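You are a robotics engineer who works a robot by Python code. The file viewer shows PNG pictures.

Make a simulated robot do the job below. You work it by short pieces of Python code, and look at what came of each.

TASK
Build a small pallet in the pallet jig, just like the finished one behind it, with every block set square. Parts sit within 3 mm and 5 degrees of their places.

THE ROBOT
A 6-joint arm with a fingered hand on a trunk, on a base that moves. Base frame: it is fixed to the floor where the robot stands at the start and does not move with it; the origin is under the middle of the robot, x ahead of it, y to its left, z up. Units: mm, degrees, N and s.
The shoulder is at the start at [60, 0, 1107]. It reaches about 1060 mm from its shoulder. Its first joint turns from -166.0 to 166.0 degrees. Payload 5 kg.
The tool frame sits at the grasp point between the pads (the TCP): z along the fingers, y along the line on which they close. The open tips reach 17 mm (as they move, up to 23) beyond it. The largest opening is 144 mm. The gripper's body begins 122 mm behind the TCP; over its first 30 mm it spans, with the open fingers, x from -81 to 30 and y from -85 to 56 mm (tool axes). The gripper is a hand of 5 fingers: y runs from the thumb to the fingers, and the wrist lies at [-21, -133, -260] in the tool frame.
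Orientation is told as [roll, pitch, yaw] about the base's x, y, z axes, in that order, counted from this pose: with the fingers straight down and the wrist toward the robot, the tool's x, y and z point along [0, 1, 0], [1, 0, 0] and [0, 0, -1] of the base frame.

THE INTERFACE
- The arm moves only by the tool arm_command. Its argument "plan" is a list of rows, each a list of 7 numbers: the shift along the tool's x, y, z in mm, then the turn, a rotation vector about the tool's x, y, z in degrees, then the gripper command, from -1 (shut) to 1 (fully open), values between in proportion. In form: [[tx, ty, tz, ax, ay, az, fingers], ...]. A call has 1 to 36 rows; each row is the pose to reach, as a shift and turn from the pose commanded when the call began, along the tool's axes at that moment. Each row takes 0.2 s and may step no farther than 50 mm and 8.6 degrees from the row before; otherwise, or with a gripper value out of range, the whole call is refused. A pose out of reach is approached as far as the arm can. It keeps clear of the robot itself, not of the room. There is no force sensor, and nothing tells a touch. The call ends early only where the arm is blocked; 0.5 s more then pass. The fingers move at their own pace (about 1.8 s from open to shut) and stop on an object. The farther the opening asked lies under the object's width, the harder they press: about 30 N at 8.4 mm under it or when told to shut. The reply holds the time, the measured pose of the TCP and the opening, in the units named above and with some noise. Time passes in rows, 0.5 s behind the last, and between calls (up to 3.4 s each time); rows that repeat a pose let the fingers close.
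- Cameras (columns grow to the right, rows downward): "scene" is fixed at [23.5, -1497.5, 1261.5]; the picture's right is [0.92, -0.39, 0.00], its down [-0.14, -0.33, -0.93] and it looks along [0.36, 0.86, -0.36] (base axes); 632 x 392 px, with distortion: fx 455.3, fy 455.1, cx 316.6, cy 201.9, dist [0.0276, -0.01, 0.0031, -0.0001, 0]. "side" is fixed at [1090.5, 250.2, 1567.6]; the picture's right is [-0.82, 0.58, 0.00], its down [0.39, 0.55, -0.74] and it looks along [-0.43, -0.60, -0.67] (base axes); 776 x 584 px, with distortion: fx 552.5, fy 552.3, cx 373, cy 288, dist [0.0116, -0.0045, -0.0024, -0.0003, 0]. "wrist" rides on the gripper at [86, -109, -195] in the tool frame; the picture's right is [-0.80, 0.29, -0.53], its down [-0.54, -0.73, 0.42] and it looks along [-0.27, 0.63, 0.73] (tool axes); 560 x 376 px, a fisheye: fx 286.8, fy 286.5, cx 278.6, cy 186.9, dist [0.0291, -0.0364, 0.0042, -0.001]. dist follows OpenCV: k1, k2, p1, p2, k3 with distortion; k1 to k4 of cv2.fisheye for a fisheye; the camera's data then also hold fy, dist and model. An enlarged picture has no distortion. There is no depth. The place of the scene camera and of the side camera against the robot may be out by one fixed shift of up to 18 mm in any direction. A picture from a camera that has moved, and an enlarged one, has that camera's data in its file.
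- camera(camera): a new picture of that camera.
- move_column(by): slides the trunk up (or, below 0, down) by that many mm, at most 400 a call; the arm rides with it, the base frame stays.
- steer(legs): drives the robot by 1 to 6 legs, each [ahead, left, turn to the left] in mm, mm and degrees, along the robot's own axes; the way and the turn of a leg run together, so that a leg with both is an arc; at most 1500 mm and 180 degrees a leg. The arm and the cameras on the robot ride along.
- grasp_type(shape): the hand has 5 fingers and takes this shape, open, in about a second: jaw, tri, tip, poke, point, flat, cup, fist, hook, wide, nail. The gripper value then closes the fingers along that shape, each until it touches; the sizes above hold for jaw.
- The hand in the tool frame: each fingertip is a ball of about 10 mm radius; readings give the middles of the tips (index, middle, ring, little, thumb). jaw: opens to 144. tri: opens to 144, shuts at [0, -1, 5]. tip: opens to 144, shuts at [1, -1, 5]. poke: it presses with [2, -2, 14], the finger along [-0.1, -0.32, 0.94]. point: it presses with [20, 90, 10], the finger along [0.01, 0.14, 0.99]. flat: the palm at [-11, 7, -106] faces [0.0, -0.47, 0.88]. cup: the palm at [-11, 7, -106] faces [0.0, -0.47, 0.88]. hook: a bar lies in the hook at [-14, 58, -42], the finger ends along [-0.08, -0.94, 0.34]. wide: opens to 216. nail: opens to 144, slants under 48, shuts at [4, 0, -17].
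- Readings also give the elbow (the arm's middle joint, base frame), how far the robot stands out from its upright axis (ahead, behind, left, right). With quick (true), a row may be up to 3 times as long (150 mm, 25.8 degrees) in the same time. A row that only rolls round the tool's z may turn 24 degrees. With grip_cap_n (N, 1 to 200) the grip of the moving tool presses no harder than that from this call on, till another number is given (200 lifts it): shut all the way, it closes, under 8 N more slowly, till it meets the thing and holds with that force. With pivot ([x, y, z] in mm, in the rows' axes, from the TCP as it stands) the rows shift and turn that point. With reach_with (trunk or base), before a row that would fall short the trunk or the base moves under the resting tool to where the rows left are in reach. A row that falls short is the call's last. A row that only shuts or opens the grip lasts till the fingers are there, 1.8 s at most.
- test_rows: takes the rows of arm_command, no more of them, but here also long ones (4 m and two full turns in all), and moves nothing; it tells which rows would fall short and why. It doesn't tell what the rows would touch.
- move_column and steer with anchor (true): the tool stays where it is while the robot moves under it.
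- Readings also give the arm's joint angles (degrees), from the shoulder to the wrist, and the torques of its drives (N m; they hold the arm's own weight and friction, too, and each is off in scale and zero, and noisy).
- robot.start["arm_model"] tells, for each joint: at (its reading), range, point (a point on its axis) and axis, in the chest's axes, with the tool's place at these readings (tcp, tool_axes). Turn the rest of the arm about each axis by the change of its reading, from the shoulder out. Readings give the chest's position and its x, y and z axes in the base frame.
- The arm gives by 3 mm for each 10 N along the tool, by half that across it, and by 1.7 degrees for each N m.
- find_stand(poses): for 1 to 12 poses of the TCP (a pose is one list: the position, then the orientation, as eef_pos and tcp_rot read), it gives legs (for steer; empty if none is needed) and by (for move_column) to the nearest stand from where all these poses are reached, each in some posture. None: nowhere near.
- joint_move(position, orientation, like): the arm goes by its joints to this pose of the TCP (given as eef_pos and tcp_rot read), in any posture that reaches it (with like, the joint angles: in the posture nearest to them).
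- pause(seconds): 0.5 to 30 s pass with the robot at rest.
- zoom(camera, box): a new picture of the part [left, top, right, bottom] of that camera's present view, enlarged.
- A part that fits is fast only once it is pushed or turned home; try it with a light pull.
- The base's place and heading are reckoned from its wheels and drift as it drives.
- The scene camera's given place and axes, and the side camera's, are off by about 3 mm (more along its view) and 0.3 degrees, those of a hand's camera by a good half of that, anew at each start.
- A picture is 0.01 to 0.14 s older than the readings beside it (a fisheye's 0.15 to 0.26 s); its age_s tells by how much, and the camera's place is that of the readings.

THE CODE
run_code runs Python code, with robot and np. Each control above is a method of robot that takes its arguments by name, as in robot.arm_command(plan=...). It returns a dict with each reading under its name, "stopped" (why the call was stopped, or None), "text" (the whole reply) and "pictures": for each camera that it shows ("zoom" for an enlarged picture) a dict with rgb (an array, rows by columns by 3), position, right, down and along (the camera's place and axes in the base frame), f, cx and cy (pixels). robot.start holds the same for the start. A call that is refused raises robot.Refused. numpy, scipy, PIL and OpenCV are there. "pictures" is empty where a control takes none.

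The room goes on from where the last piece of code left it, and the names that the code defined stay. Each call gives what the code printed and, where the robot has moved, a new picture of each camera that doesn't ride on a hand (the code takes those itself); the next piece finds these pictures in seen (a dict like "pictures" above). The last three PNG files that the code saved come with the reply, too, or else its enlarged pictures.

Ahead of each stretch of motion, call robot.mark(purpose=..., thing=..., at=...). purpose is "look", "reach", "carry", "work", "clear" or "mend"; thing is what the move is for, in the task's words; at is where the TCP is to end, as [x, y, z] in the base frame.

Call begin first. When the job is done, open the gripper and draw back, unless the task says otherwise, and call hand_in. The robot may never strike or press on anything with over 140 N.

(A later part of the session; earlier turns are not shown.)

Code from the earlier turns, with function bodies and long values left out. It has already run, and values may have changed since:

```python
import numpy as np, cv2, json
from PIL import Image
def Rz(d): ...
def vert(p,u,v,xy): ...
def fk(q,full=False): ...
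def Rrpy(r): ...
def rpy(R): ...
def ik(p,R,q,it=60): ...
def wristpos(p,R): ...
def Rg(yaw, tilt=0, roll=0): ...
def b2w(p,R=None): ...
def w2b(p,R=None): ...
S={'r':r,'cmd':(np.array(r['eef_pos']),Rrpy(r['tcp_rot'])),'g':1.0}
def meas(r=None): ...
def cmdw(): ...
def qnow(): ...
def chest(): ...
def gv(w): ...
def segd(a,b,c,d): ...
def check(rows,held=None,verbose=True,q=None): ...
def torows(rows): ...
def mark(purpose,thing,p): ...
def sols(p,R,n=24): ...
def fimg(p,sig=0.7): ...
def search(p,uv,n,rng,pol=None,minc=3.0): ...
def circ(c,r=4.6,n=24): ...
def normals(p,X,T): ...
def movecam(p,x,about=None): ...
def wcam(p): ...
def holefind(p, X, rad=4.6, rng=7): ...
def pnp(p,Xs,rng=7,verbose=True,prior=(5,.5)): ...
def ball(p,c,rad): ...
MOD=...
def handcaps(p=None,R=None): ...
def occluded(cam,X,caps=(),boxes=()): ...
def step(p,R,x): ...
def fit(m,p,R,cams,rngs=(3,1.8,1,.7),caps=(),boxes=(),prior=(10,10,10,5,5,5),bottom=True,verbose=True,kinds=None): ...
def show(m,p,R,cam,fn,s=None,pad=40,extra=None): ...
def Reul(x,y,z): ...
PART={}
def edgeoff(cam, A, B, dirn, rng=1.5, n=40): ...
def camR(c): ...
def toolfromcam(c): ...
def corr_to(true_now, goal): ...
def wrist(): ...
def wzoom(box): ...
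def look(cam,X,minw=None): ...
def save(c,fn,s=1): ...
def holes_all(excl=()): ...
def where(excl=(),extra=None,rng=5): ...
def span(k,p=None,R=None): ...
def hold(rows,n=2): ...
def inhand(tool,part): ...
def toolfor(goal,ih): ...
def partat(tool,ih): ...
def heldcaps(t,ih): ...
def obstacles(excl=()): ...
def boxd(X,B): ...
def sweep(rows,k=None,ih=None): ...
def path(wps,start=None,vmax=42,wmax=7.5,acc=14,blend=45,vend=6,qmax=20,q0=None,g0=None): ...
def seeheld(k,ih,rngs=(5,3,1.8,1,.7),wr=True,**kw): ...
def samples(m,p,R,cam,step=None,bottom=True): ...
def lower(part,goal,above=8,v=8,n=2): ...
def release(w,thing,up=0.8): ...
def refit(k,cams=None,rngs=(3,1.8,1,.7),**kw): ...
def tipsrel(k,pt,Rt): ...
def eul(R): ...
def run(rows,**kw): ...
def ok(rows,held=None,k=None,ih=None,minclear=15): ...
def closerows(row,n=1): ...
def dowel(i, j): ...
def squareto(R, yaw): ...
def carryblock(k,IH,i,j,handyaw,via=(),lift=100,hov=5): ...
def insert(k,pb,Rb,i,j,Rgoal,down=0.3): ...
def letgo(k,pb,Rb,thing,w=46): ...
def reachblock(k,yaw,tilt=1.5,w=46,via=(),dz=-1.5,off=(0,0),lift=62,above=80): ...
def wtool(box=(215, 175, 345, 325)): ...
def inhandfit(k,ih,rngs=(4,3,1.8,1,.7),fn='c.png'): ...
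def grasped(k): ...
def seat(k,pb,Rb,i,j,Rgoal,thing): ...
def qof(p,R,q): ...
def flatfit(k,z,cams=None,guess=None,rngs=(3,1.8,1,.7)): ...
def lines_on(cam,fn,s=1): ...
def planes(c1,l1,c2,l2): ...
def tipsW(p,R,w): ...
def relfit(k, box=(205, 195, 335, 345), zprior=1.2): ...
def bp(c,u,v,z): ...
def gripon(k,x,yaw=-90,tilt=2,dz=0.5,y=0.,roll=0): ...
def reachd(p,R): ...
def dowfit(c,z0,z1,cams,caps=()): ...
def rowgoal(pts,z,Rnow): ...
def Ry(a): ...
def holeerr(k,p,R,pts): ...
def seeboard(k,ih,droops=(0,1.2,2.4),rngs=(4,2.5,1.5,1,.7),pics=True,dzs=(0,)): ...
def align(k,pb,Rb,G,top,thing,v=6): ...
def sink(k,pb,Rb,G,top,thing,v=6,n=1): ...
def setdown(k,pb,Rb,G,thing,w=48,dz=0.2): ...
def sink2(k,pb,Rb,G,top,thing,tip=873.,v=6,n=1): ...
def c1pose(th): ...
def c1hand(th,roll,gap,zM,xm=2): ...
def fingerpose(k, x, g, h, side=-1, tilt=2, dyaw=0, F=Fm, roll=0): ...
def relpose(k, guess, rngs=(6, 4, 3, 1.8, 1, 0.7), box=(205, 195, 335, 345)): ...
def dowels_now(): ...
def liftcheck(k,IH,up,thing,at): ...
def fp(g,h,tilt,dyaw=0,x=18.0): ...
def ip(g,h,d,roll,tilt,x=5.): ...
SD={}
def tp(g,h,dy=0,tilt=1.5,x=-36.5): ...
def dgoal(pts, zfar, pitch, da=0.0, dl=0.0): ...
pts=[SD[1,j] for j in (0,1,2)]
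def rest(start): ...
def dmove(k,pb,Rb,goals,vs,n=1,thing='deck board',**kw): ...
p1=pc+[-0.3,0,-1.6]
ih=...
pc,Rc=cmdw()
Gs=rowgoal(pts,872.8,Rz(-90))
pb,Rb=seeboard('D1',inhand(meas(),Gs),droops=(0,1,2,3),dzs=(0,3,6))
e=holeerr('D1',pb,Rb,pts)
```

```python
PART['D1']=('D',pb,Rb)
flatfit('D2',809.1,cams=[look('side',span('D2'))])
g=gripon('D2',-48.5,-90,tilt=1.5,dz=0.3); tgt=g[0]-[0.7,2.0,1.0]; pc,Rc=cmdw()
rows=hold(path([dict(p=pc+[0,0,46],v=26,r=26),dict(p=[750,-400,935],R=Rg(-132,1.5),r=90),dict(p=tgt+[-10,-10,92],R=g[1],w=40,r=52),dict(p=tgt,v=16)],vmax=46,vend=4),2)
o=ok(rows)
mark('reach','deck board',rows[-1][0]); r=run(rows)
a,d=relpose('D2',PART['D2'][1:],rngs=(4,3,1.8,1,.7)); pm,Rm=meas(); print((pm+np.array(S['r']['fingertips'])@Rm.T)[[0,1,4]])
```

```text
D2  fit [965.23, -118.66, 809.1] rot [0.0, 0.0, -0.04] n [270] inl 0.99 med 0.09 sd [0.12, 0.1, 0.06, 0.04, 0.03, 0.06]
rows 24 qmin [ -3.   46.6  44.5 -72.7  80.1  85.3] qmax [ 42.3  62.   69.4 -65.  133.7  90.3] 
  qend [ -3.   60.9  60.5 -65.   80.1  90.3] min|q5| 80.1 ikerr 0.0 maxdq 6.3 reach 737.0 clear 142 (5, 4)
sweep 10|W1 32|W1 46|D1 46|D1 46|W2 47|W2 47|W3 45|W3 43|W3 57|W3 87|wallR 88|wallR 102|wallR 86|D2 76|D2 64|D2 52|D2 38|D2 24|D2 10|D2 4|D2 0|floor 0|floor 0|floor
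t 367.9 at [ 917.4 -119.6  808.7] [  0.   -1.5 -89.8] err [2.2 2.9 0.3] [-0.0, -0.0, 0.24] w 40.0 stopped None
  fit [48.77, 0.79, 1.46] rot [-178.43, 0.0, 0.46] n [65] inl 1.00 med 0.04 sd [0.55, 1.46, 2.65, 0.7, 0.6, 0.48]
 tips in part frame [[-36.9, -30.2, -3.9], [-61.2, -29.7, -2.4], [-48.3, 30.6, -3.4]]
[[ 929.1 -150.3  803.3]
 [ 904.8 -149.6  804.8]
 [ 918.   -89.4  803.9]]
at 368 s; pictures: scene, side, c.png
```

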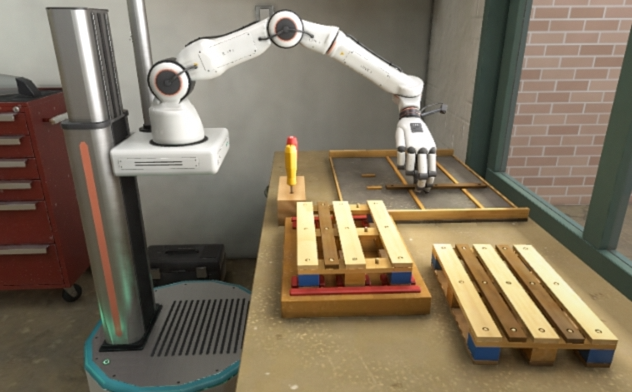

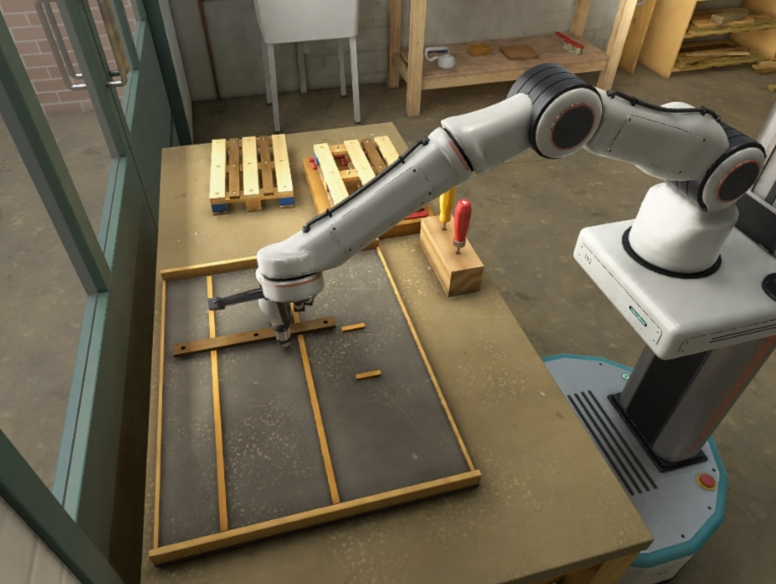

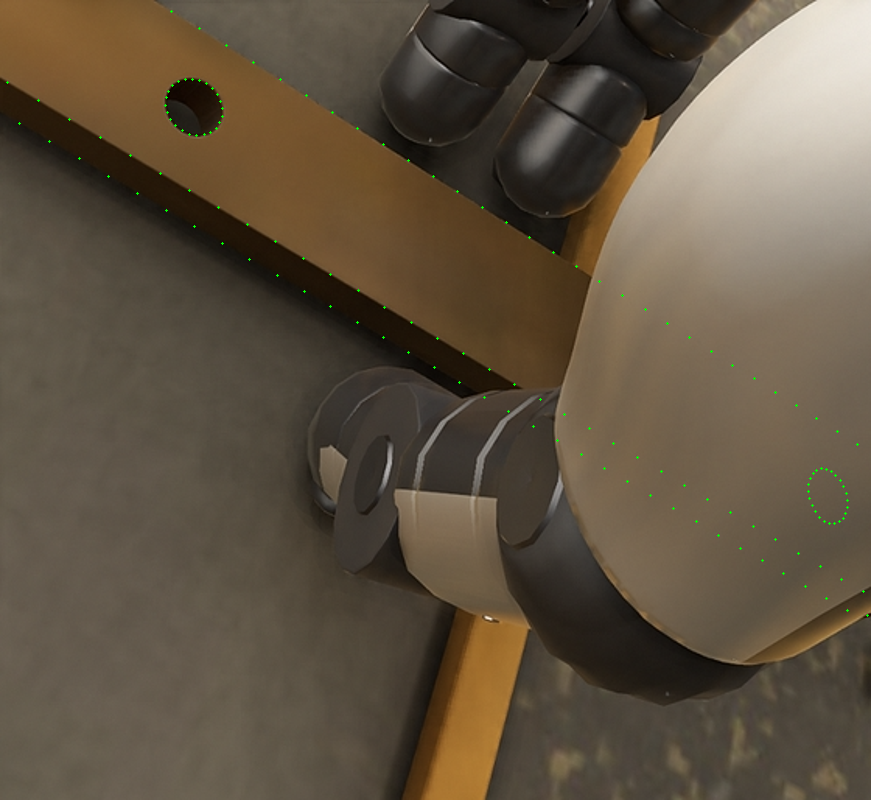

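```python
pc,Rc=cmdw(); mark('reach','deck board',pc); r=run([(pc,Rc,-1.)],grip_cap_n=13)
IH=(np.array([48.5,-1.0,0.7]),Rg(-90,1.5).T@Rz(-1.5))
pts=[SD[3,j] for j in (2,1,0)]
Gh=dgoal(pts,881,4.2); tg=toolfor((Gh[0]-[1.3,1.0,-0.5],Gh[1]@Ry(-1.0)),IH); print(Gh[0],tg[0],rpy(tg[1]))
up=path([dict(p=pc+[0,0,17],v=8)],vend=6,acc=5)
def rest(start): return hold(path([dict(p=pc+[0,-3,104],v=28,r=55),dict(p=[890,-420,940],R=Rg(-20,1.5),r=105),dict(p=tg[0]+[8,0,34],R=tg[1],r=28),dict(p=tg[0],v=14)],vmax=46,start=start),2)
o=ok(up+rest(up[-1][:2]),heldcaps('D',IH),'D2',IH)
```

```text
t 369.4 at [ 917.6 -119.2  808.7] [  0.   -1.5 -89.9] err [2.4 3.2 0.3] [-0.0, -0.0, 0.14] w 19.3 stopped None
[ 690.1 -549.5  899.6] [ 690.8 -598.8  903.6] [-3.2 -1.4  1.3]
rows 27 qmin [  -2.8   38.4   61.1  -65.3   26.5 -101.2] qmax [59.3 60.1 82.2 27.4 83.7 90. ] 
  qend [  59.3   51.1   64.1   27.4   58.2 -101.2] min|q5| 26.5 ikerr 0.0 maxdq 19.5 reach 699.0 clear 127 (24, 8)
sweep 6|floor|11.5|floor 12|floor|17.3|floor 17|floor|22.7|floor 31|floor|36.6|floor 56|floor|62.1|floor 82|floor|88.0|floor 102|floor|107.9|floor 110|floor|115.2|floor 112|floor|112.4|wallR 102|wallR|97.3|wallR 94|wallR|97.3|wallR 94|wallR|88.1|W3 98|wallR|85.1|W3 102|wallR|87.7|W3 111|wallR|88.2|W3 108|W3|86.0|W3 91|W3|78.8|W3 70|W3|67.1|W3 54|W3|59.3|W3 51|BB3d|50.7|W3 50|W3|47.0|W3 46|W3|42.1|W3 37|W3|32.1|W3 25|W3|20.1|C1d 15|W3|10.6|C1d 15|W3|10.6|C1d 15|W3|10.6|C1d
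at 369 s; pictures: scene, side
```

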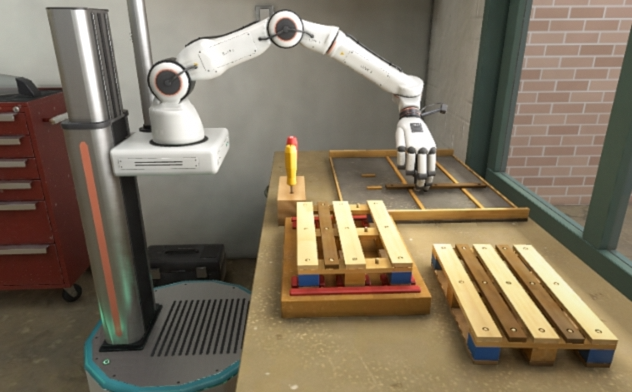

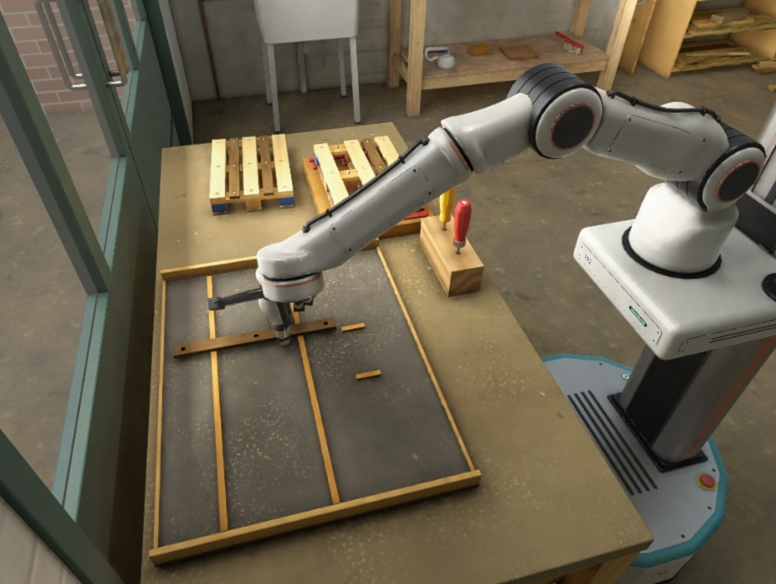

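```python
MOD['D']['W']=24.5
ih,good=liftcheck('D2',IH,up,'deck board',tg[0])
if good:
    dy=eul(IH[1].T@ih[1])[2]; IH=(IH[0],IH[1]@Rz(dy*.4))
    tg=toolfor((Gh[0]-[1.3,1.0,-0.5],Gh[1]@Ry(-1.0)),IH)
    rows=rest(None); r=run(rows)
    pb,Rb=seeboard('D2',IH,droops=(0,1,2),dzs=(0,-1.5)); e=holeerr('D2',pb,Rb,pts)
```

```text
t 371.1 at [ 915.6 -120.6  826.6] [ -0.1  -1.7 -90. ] err [0.4 1.8 1.2] [-0.2, 0.1, 0.03] w 18.8 stopped None
 in hand [42.9 11.9 30.7] [-26.7   2.    2.1] [64] 0.94 tips [[-32.5, -14.9, 18.9], [-56.0, -14.6, 18.3], [-44.5, 21.7, 38.8]]
at 371 s; pictures: scene, side, c.png
```

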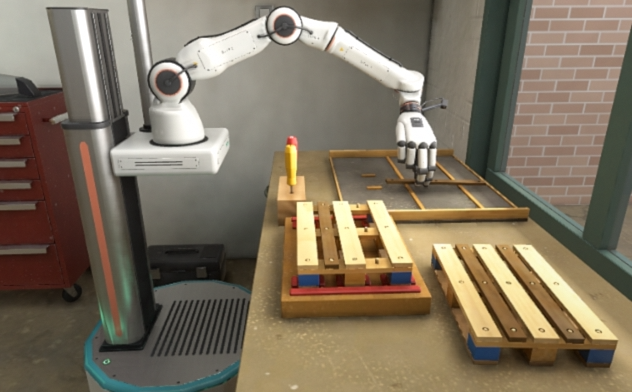

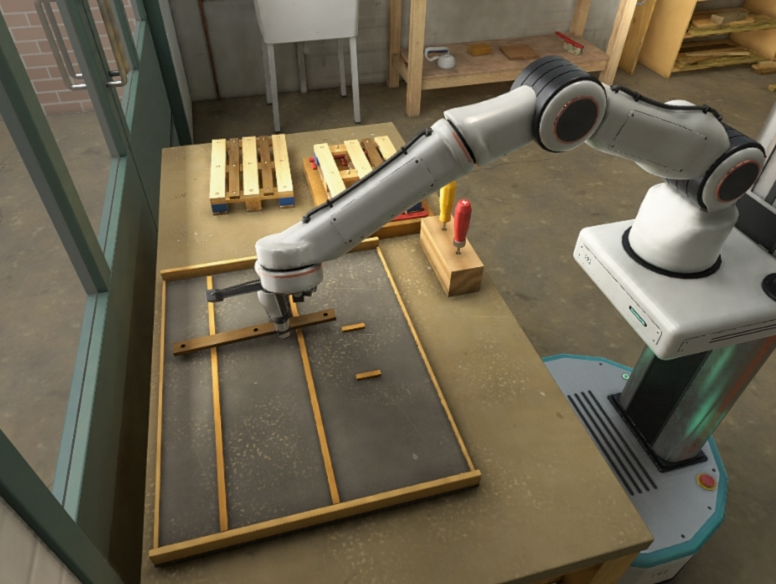

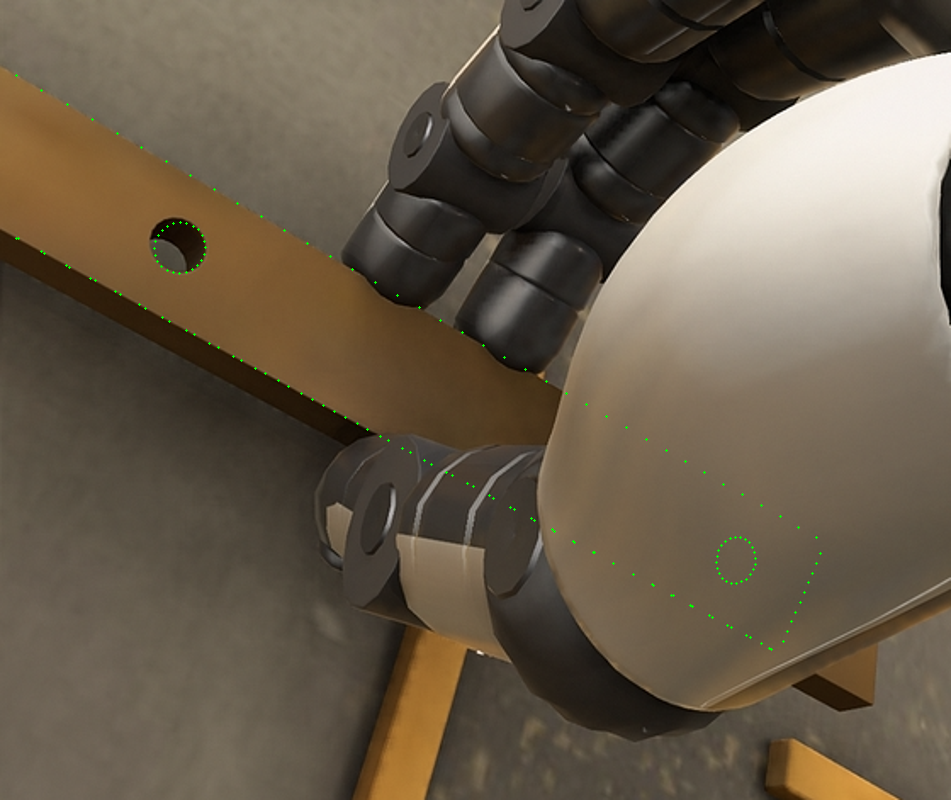

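```python
pb,Rb=seeboard('D2',IH,droops=(0,1.5,3,4.5,6),dzs=(0,-1.5))
pm,Rm=meas(); T=pm+np.array(S['r']['fingertips'])@Rm.T; print(((T-pb)@Rb)[[0,1,4]]); print(inhand((pm,Rm),(pb,Rb))[0],eul(IH[1].T@inhand((pm,Rm),(pb,Rb))[1]))
print('bottom at far slat',pb+Rb@[80,0,-9],'far end',pb+Rb@[150,0,-9])
ih=inhandfit('D2',inhand((pm,Rm),(pb,Rb)),rngs=(2.5,1.5,1,.7)); print(((np.array(S['r']['fingertips'])-ih[0])@ih[1])[[0,1,4]])
```

```text
expect [ 964.1 -119.6  825.8] [-0.2  0.1 -1.5] 
 fit [964.0, -117.7, 822.71] [0.12, 2.41, 0.83] n [252, 256] inl 0.98 med 0.10 sd [0.09, 0.09, 0.06, 0.37, 0.04, 0.05] scores [497, 497, 497, 318, 304, 299, 287, 280, 271, 181]
[[-37.3 -20.2  -3.3]
 [-60.8 -20.1  -4.1]
 [-49.1  21.4  -2.2]]
[48.4 -3.   3.7] [0.3 2.3 2.3]
bottom at far slat [1043.5 -116.5  810.4] far end [1113.5 -115.5  807.4]
 in hand  fit [48.68, -3.04, 2.46] rot [-178.95, -2.4, -0.41] n [60] inl 1.00 med 0.02 sd [0.77, 2.16, 4.05, 2.28, 4.92, 2.77]
[[-37.3 -20.6  -4.9]
 [-60.8 -20.6  -5.7]
 [-49.5  21.   -3.3]]
at 371 s; pictures: a.png, b.png, c.png
```

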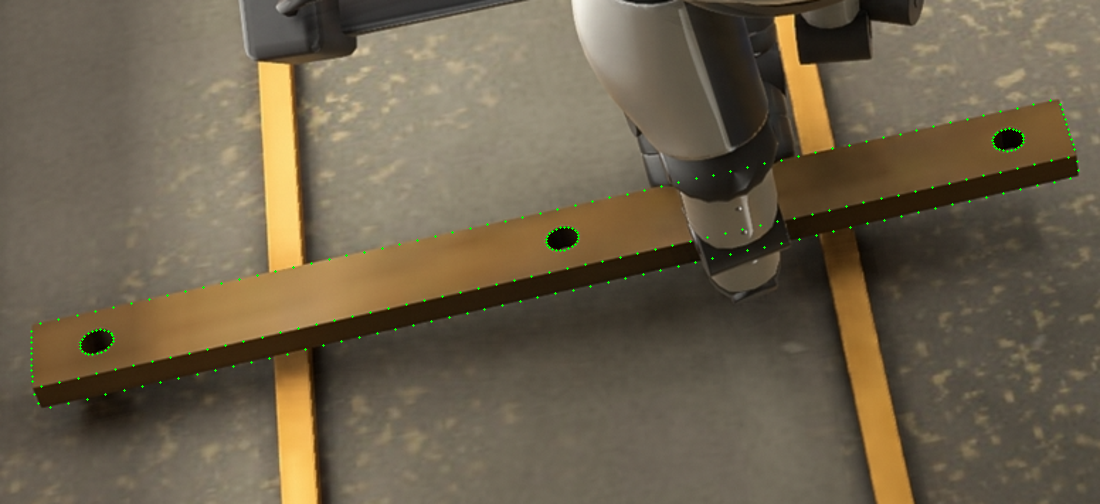

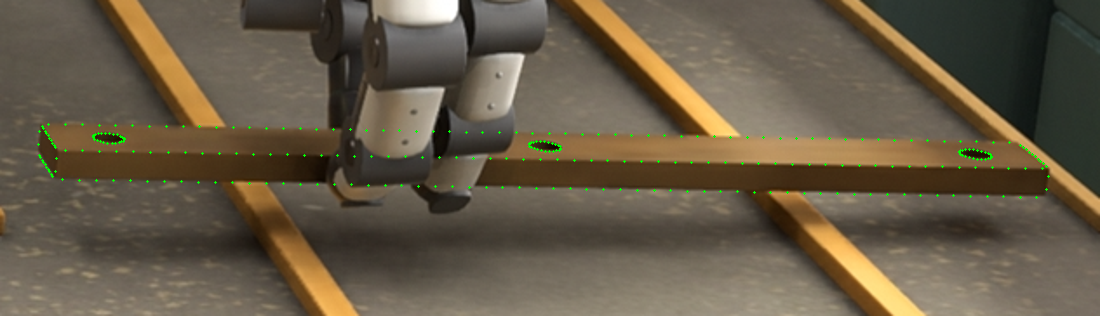

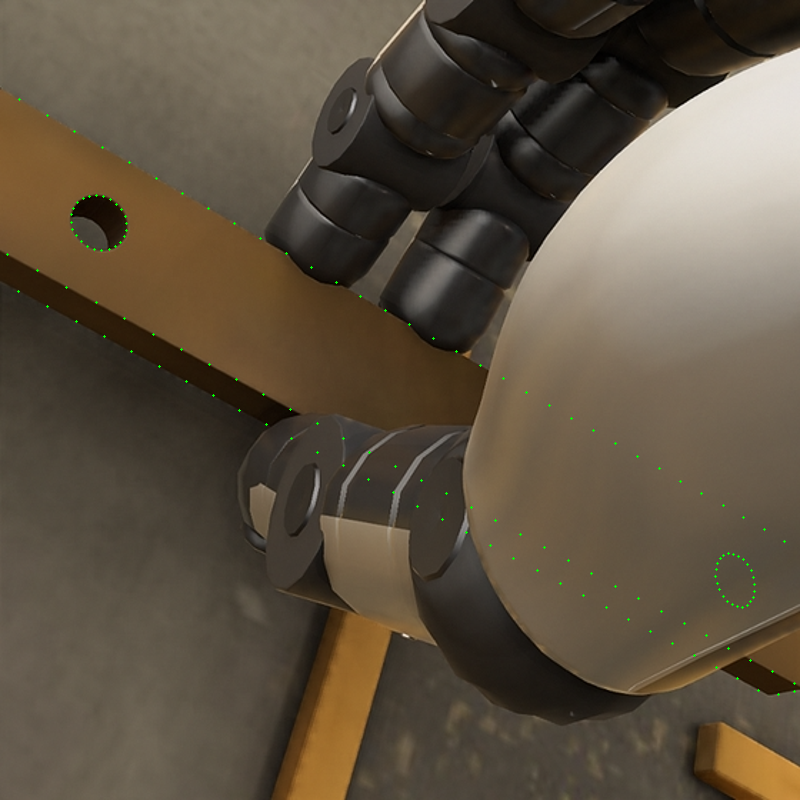

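```python
IH=inhand((pm,Rm),(pb,Rb)); IH=(np.array([48.5,-3.0,3.0]),IH[1])
Gh=dgoal(pts,882,4.2); tg=toolfor((Gh[0]-[1.3,1.0,-0.5],Gh[1]@Ry(-0.5)),IH); print(tg[0],rpy(tg[1]))
rows=rest(None); o=ok(rows,heldcaps('D',IH),'D2',IH)
mark('carry','deck board',tg[0]); r=run(rows)
pb,Rb=seeboard('D2',IH,droops=(0,1,2,-1),dzs=(0,-1.5)); e=holeerr('D2',pb,Rb,pts)
```

```text
[ 690.8 -598.9  905.4] [-1.4 -1.8 -1. ]
rows 24 qmin [ -2.8  38.3  61.5 -65.3  26.4 -98.7] qmax [59.6 57.8 82.3 27.8 83.7 88. ] 
  qend [ 59.6  51.1  63.9  27.8  58.4 -98.7] min|q5| 26.4 ikerr 0.0 maxdq 19.5 reach 697.0 clear 127 (21, 8)
sweep 31|floor|28.1|floor 56|floor|53.6|floor 82|floor|79.5|floor 102|floor|99.5|floor 110|floor|106.8|floor 112|floor|109.7|floor 103|wallR|100.1|wallR 94|wallR|99.3|wallR 94|wallR|90.6|W3 98|wallR|89.6|W3 102|wallR|92.5|W3 111|wallR|93.1|W3 108|W3|90.9|W3 91|W3|83.4|W3 70|W3|71.2|W3 55|W3|61.6|W3 52|BB3d|48.7|W3 52|W3|45.8|W3 49|W3|41.5|W3 39|W3|31.8|W3 27|W3|19.9|C1d 18|W3|10.4|C1d 18|W3|10.4|C1d 18|W3|10.4|C1d
t 376.8 at [ 689.5 -597.4  904.2] [-1.3 -1.9 -1.2] err [-1.3  1.5 -1.2] [0.09, -0.06, -0.16] w 17.7 stopped None
 expect [ 687.7 -548.9  900. ] [-0.1  3.6 89.6] 
 fit [690.28, -548.07, 900.04] [-0.84, 3.56, 89.72] n [228, 136] inl 0.98 med 0.06 sd [0.07, 0.17, 0.08, 0.05, 0.68, 0.05] scores [357, 357, 357, 357, 357, 357, 357, 357]
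 hole bottoms - dowel tips [[-0.1, 2.5, 26.2], [0.7, 1.8, 18.0], [-0.0, 1.2, 9.8]]
at 377 s; pictures: scene, side, a.png, b.png
```

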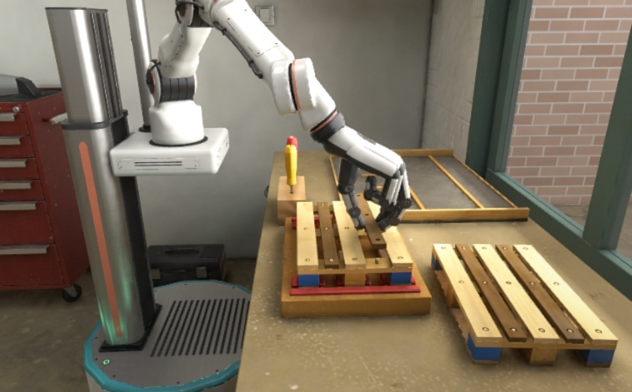

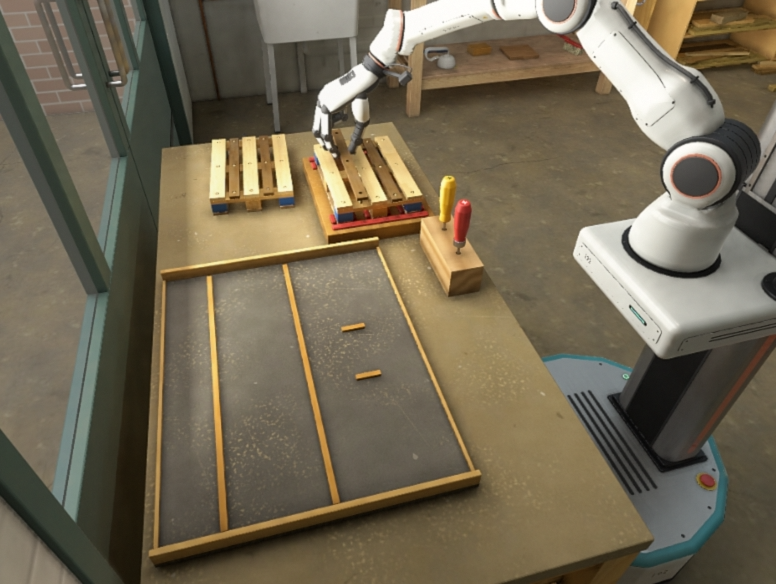

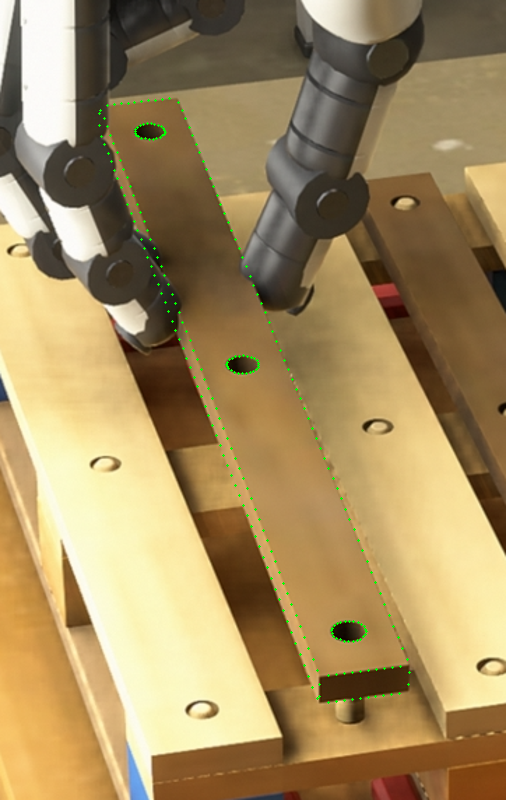

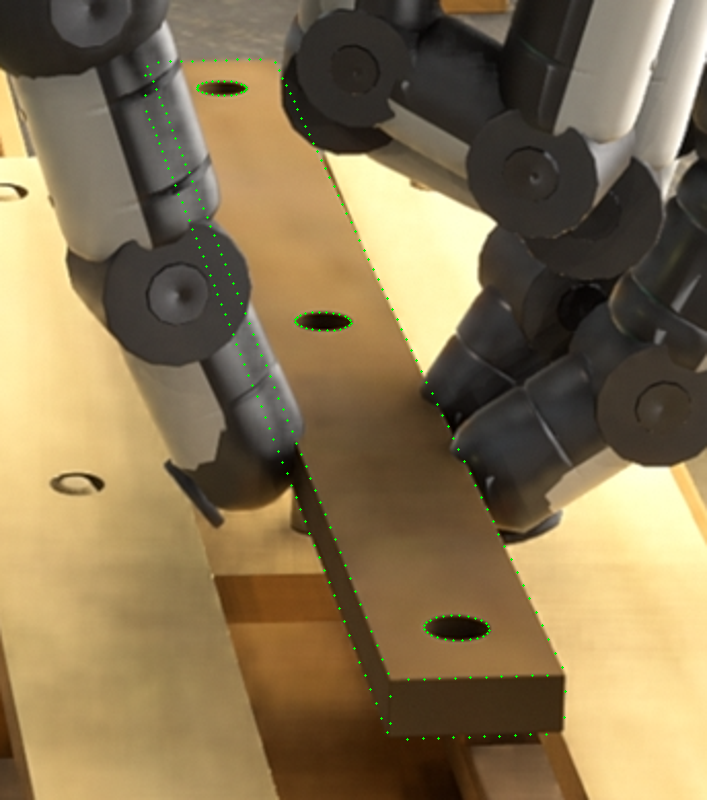

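```python
pb,Rb=seeboard('D2',inhand(meas(),(pb,Rb)),droops=(0,1),pics=False); e=holeerr('D2',pb,Rb,pts)
assert S['fq']['inl']>.88
ih=dmove('D2',pb,Rb,[dgoal(pts,876.5,4.0,dl=-.3)],[5])
pb,Rb=seeboard('D2',ih,droops=(0,.6)); e=holeerr('D2',pb,Rb,pts)
if np.abs(e[2,:2]).max()<2.8 and S['fq']['inl']>.88 and e[2,2]>0:
    ih=dmove('D2',pb,Rb,[dgoal(pts,min(875,873+e[2,2]-.5),4.0,dl=-.3),dgoal(pts,866.0,4.0,dl=-.3)],[2.5,3.5])
    pb,Rb=seeboard('D2',ih,droops=(0,-1.5,1),dzs=(0,2)); e=holeerr('D2',pb,Rb,pts)
```

```text
expect [ 690.3 -548.1  900. ] [-0.8  3.6 89.7] 
 fit [690.32, -548.05, 900.17] [-0.92, 3.55, 89.7] n [225, 137] inl 0.98 med 0.07 sd [0.07, 0.18, 0.08, 0.05, 0.7, 0.05] scores [353, 353]
 hole bottoms - dowel tips [[-0.1, 2.5, 26.3], [0.7, 1.8, 18.1], [0.1, 1.2, 10.0]]
t 377.5 at [ 691.7 -599.7  900.8] [-1.6 -0.9 -1.3] err [1.  1.  0.5] [0.26, 0.03, -0.25] w 17.8 stopped None
 expect [ 692.5 -550.4  896.5] [ 0.1  3.8 89.7] 
 fit [690.74, -550.21, 895.02] [-0.27, 3.74, 89.75] n [233, 138] inl 0.99 med 0.06 sd [0.06, 0.18, 0.08, 0.05, 0.68, 0.06] scores [366, 366]
 hole bottoms - dowel tips [[0.3, 0.4, 21.6], [1.0, -0.4, 13.0], [0.3, -1.0, 4.4]]
t 378.6 at [ 690.7 -598.4  891. ] [-2.1 -0.8 -1.2] err [0.6 1.8 1.3] [0.02, -0.14, -0.14] w 18.0 stopped None
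 expect [ 689.7 -549.   884.8] [-0.2  4.2 89.8] 
 fit [690.14, -549.86, 885.36] [0.26, 3.52, 90.06] n [231, 137] inl 0.96 med 0.07 sd [0.07, 0.18, 0.09, 0.05, 0.76, 0.07] scores [355, 355, 355, 355, 354, 354]
 hole bottoms - dowel tips [[0.4, 0.7, 11.4], [0.4, -0.0, 3.3], [-1.1, -0.6, -4.8]]
at 379 s; pictures: scene, side, a.png, b.png
```

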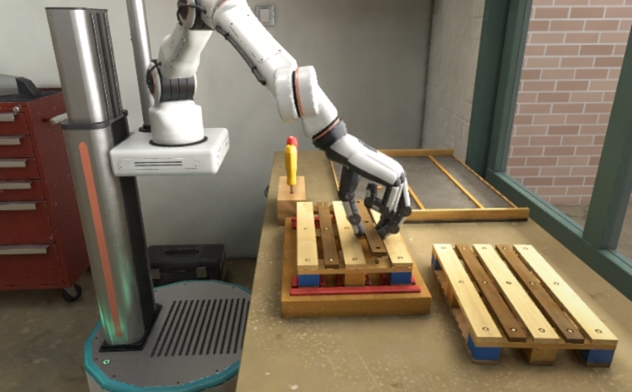

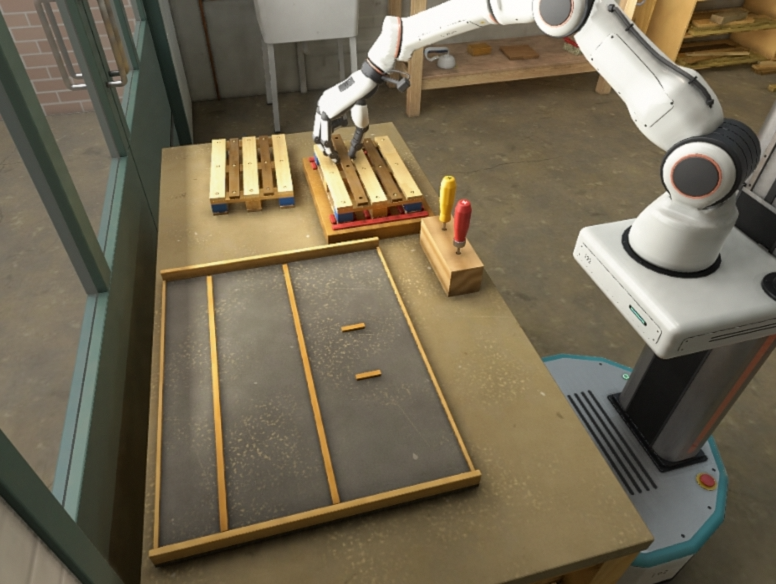

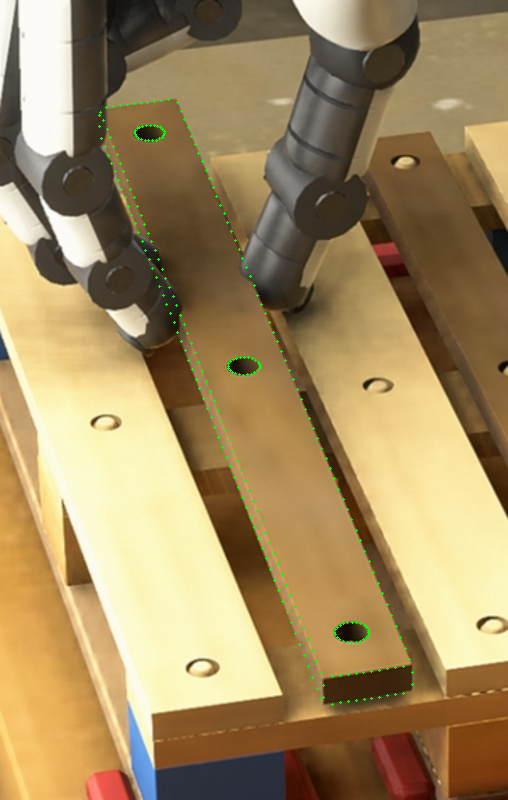

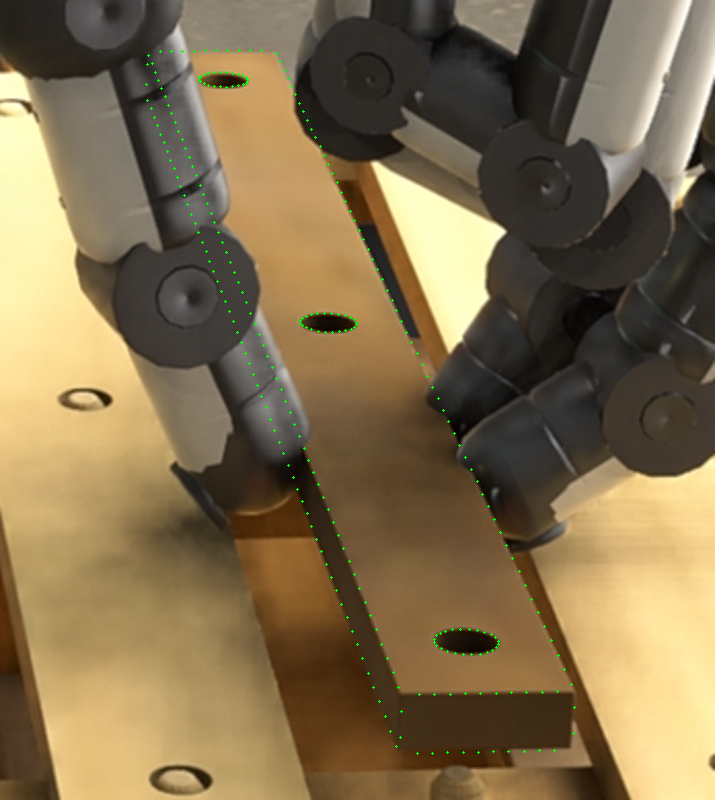

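```python
pb,Rb=seeboard('D2',inhand(meas(),(pb,Rb)),droops=(0,),pics=False); e=holeerr('D2',pb,Rb,pts)
assert np.abs(e[:,:2]).max()<1.7 and e[2,2]<-3
pc,Rc=cmdw(); mark('clear','deck board',pc); run([(pc,Rc,gv(38))])
Gs=rowgoal(pts,872.8,Rz(90)); PART['D2']=('D',*Gs)
pb,Rb=seeboard('D2',inhand(meas(),Gs),droops=(0,1,2,3),dzs=(0,3,6)); e=holeerr('D2',pb,Rb,pts)
```

```text
expect [ 690.1 -549.9  885.4] [ 0.3  3.5 90.1] 
 fit [690.1, -549.7, 885.35] [0.2, 3.54, 90.08] n [231, 138] inl 0.97 med 0.07 sd [0.07, 0.18, 0.09, 0.05, 0.76, 0.07] scores [359]
 hole bottoms - dowel tips [[0.4, 0.9, 11.4], [0.3, 0.1, 3.3], [-1.2, -0.5, -4.8]]
t 380.1 at [ 690.4 -598.5  891. ] [-2.1 -0.8 -1.2] err [0.3 1.8 1.3] [0.02, -0.14, -0.14] w 41.3 stopped None
 expect [ 690.2 -550.4  872.8] [ 0.   0.  89.7] 
 fit [690.12, -550.59, 872.79] [0.45, -0.0, 89.86] n [247, 186] inl 0.97 med 0.09 sd [0.08, 0.19, 0.09, 0.05, 0.88, 0.04] scores [422, 422, 422, 422, 422, 422, 422, 422, 422, 422, 282, 231]
 hole bottoms - dowel tips [[-0.1, 0.3, -9.3], [0.3, -0.2, -9.3], [-0.7, -0.5, -9.3]]
at 380 s; pictures: scene, side, a.png, b.png
```

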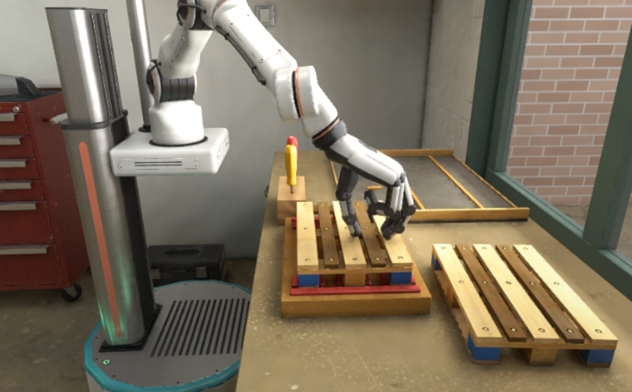

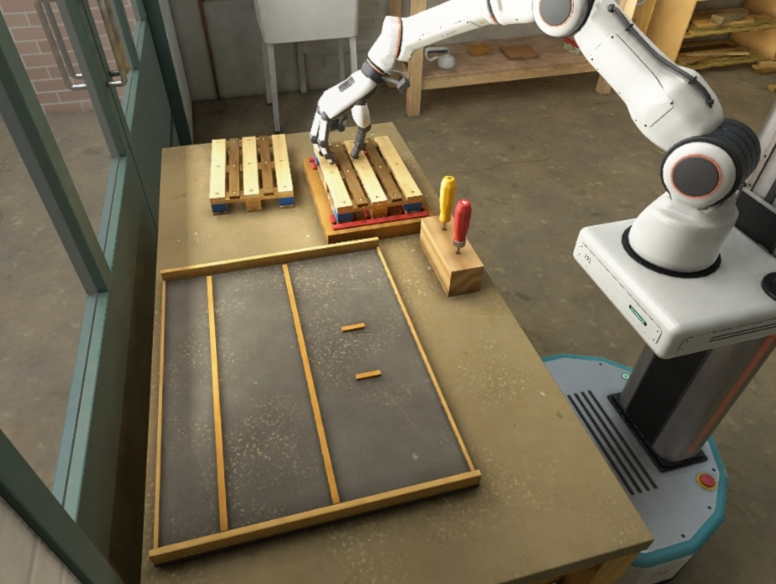

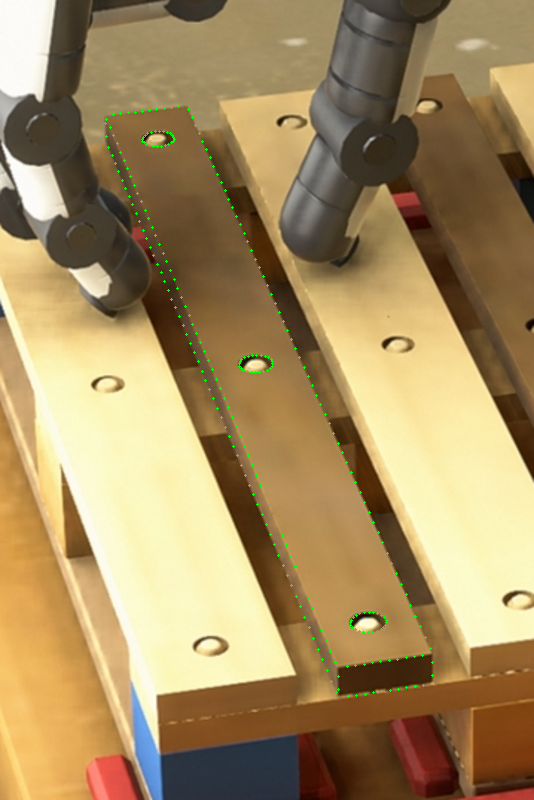

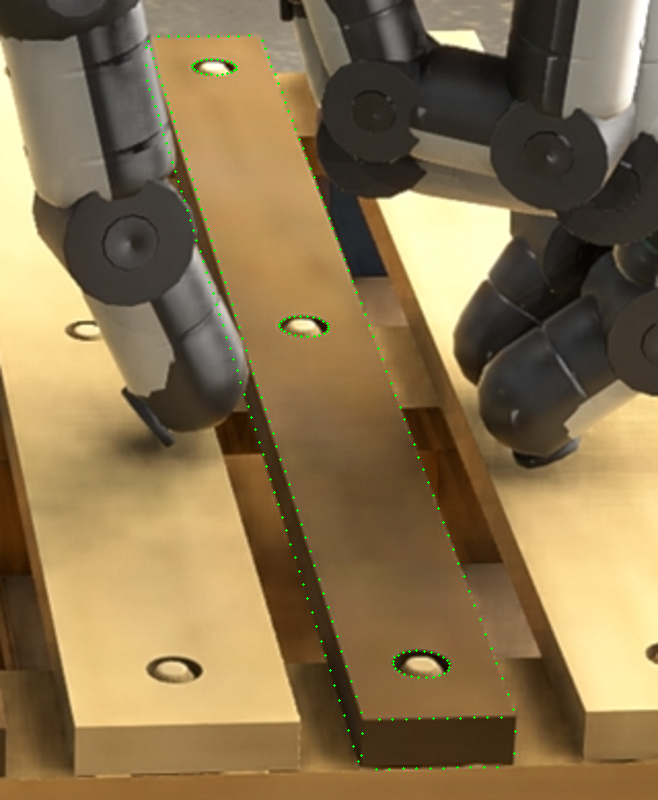

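```python
PART['D2']=('D',pb,Rb)
pc,Rc=cmdw()
rows=path([dict(p=pc+[0,0,40],v=24,r=20),dict(p=pc+[5,-5,165],R=Rg(0,0),w=142)],vmax=34,vend=5); o=ok(rows)
mark('clear','deck board',rows[-1][0]); r=run(rows)
for k in ['W1','D1','W2','D2','W3']: refit(k)
X=np.array([[530,-720,800],[770,-720,800],[530,-380,880],[770,-380,880],[530,-720,880.]])
save(look('side',X),'a.png',1.4); save(look('scene',X),'b.png',1.7)
X2=X+[268,-160,-36]; im1=Image.fromarray(look('side',X2)['rgb']); im2=Image.fromarray(look('scene',X2)['rgb'])
im=Image.new('RGB',(776+632,584)); im.paste(im1,(0,0)); im.paste(im2,(776,90)); im.save('c.png')
```

```text
rows 8 qmin [ 59.   48.   45.3  10.9  57.1 -97.4] qmax [ 59.1  51.   64.4  26.5  80.4 -89.9] 
  qend [ 59.1  49.3  45.3  10.9  80.4 -89.9] min|q5| 57.1 ikerr 0.0 maxdq 4.9 reach 736.0 clear 201 (0, 7)
sweep 12|W3 31|W3 54|W3 84|W3 114|W3 142|W3 160|W3 168|W3
t 382.4 at [ 697.  -603.9 1055.3] [ 0.1 -0.1  0.3] err [2.  1.4 0.6] [0.1, -0.1, 0.3] w 105.4 stopped None
W1  fit [566.77, -550.87, 872.65] rot [-0.12, -0.01, -90.09] n [299, 237] inl 0.96 med 0.08 sd [0.06, 0.12, 0.06, 0.03, 0.45, 0.03]
D1  fit [608.72, -550.83, 872.6] rot [-0.53, -0.02, -90.12] n [270, 271] inl 0.91 med 0.14 sd [0.08, 0.16, 0.09, 0.04, 0.95, 0.04]
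W2  fit [649.81, -550.71, 872.64] rot [0.17, 0.02, 89.9] n [299, 293] inl 1.00 med 0.06 sd [0.05, 0.12, 0.06, 0.03, 0.39, 0.03]
D2  fit [689.99, -550.66, 872.6] rot [-0.15, 0.02, 89.9] n [272, 272] inl 0.91 med 0.09 sd [0.07, 0.14, 0.07, 0.04, 0.76, 0.04]
W3  fit [731.21, -549.96, 872.7] rot [0.27, -0.02, -90.0] n [298, 295] inl 0.99 med 0.05 sd [0.04, 0.12, 0.06, 0.03, 0.32, 0.03]
at 389 s; pictures: scene, side, a.png, b.png, c.png
```

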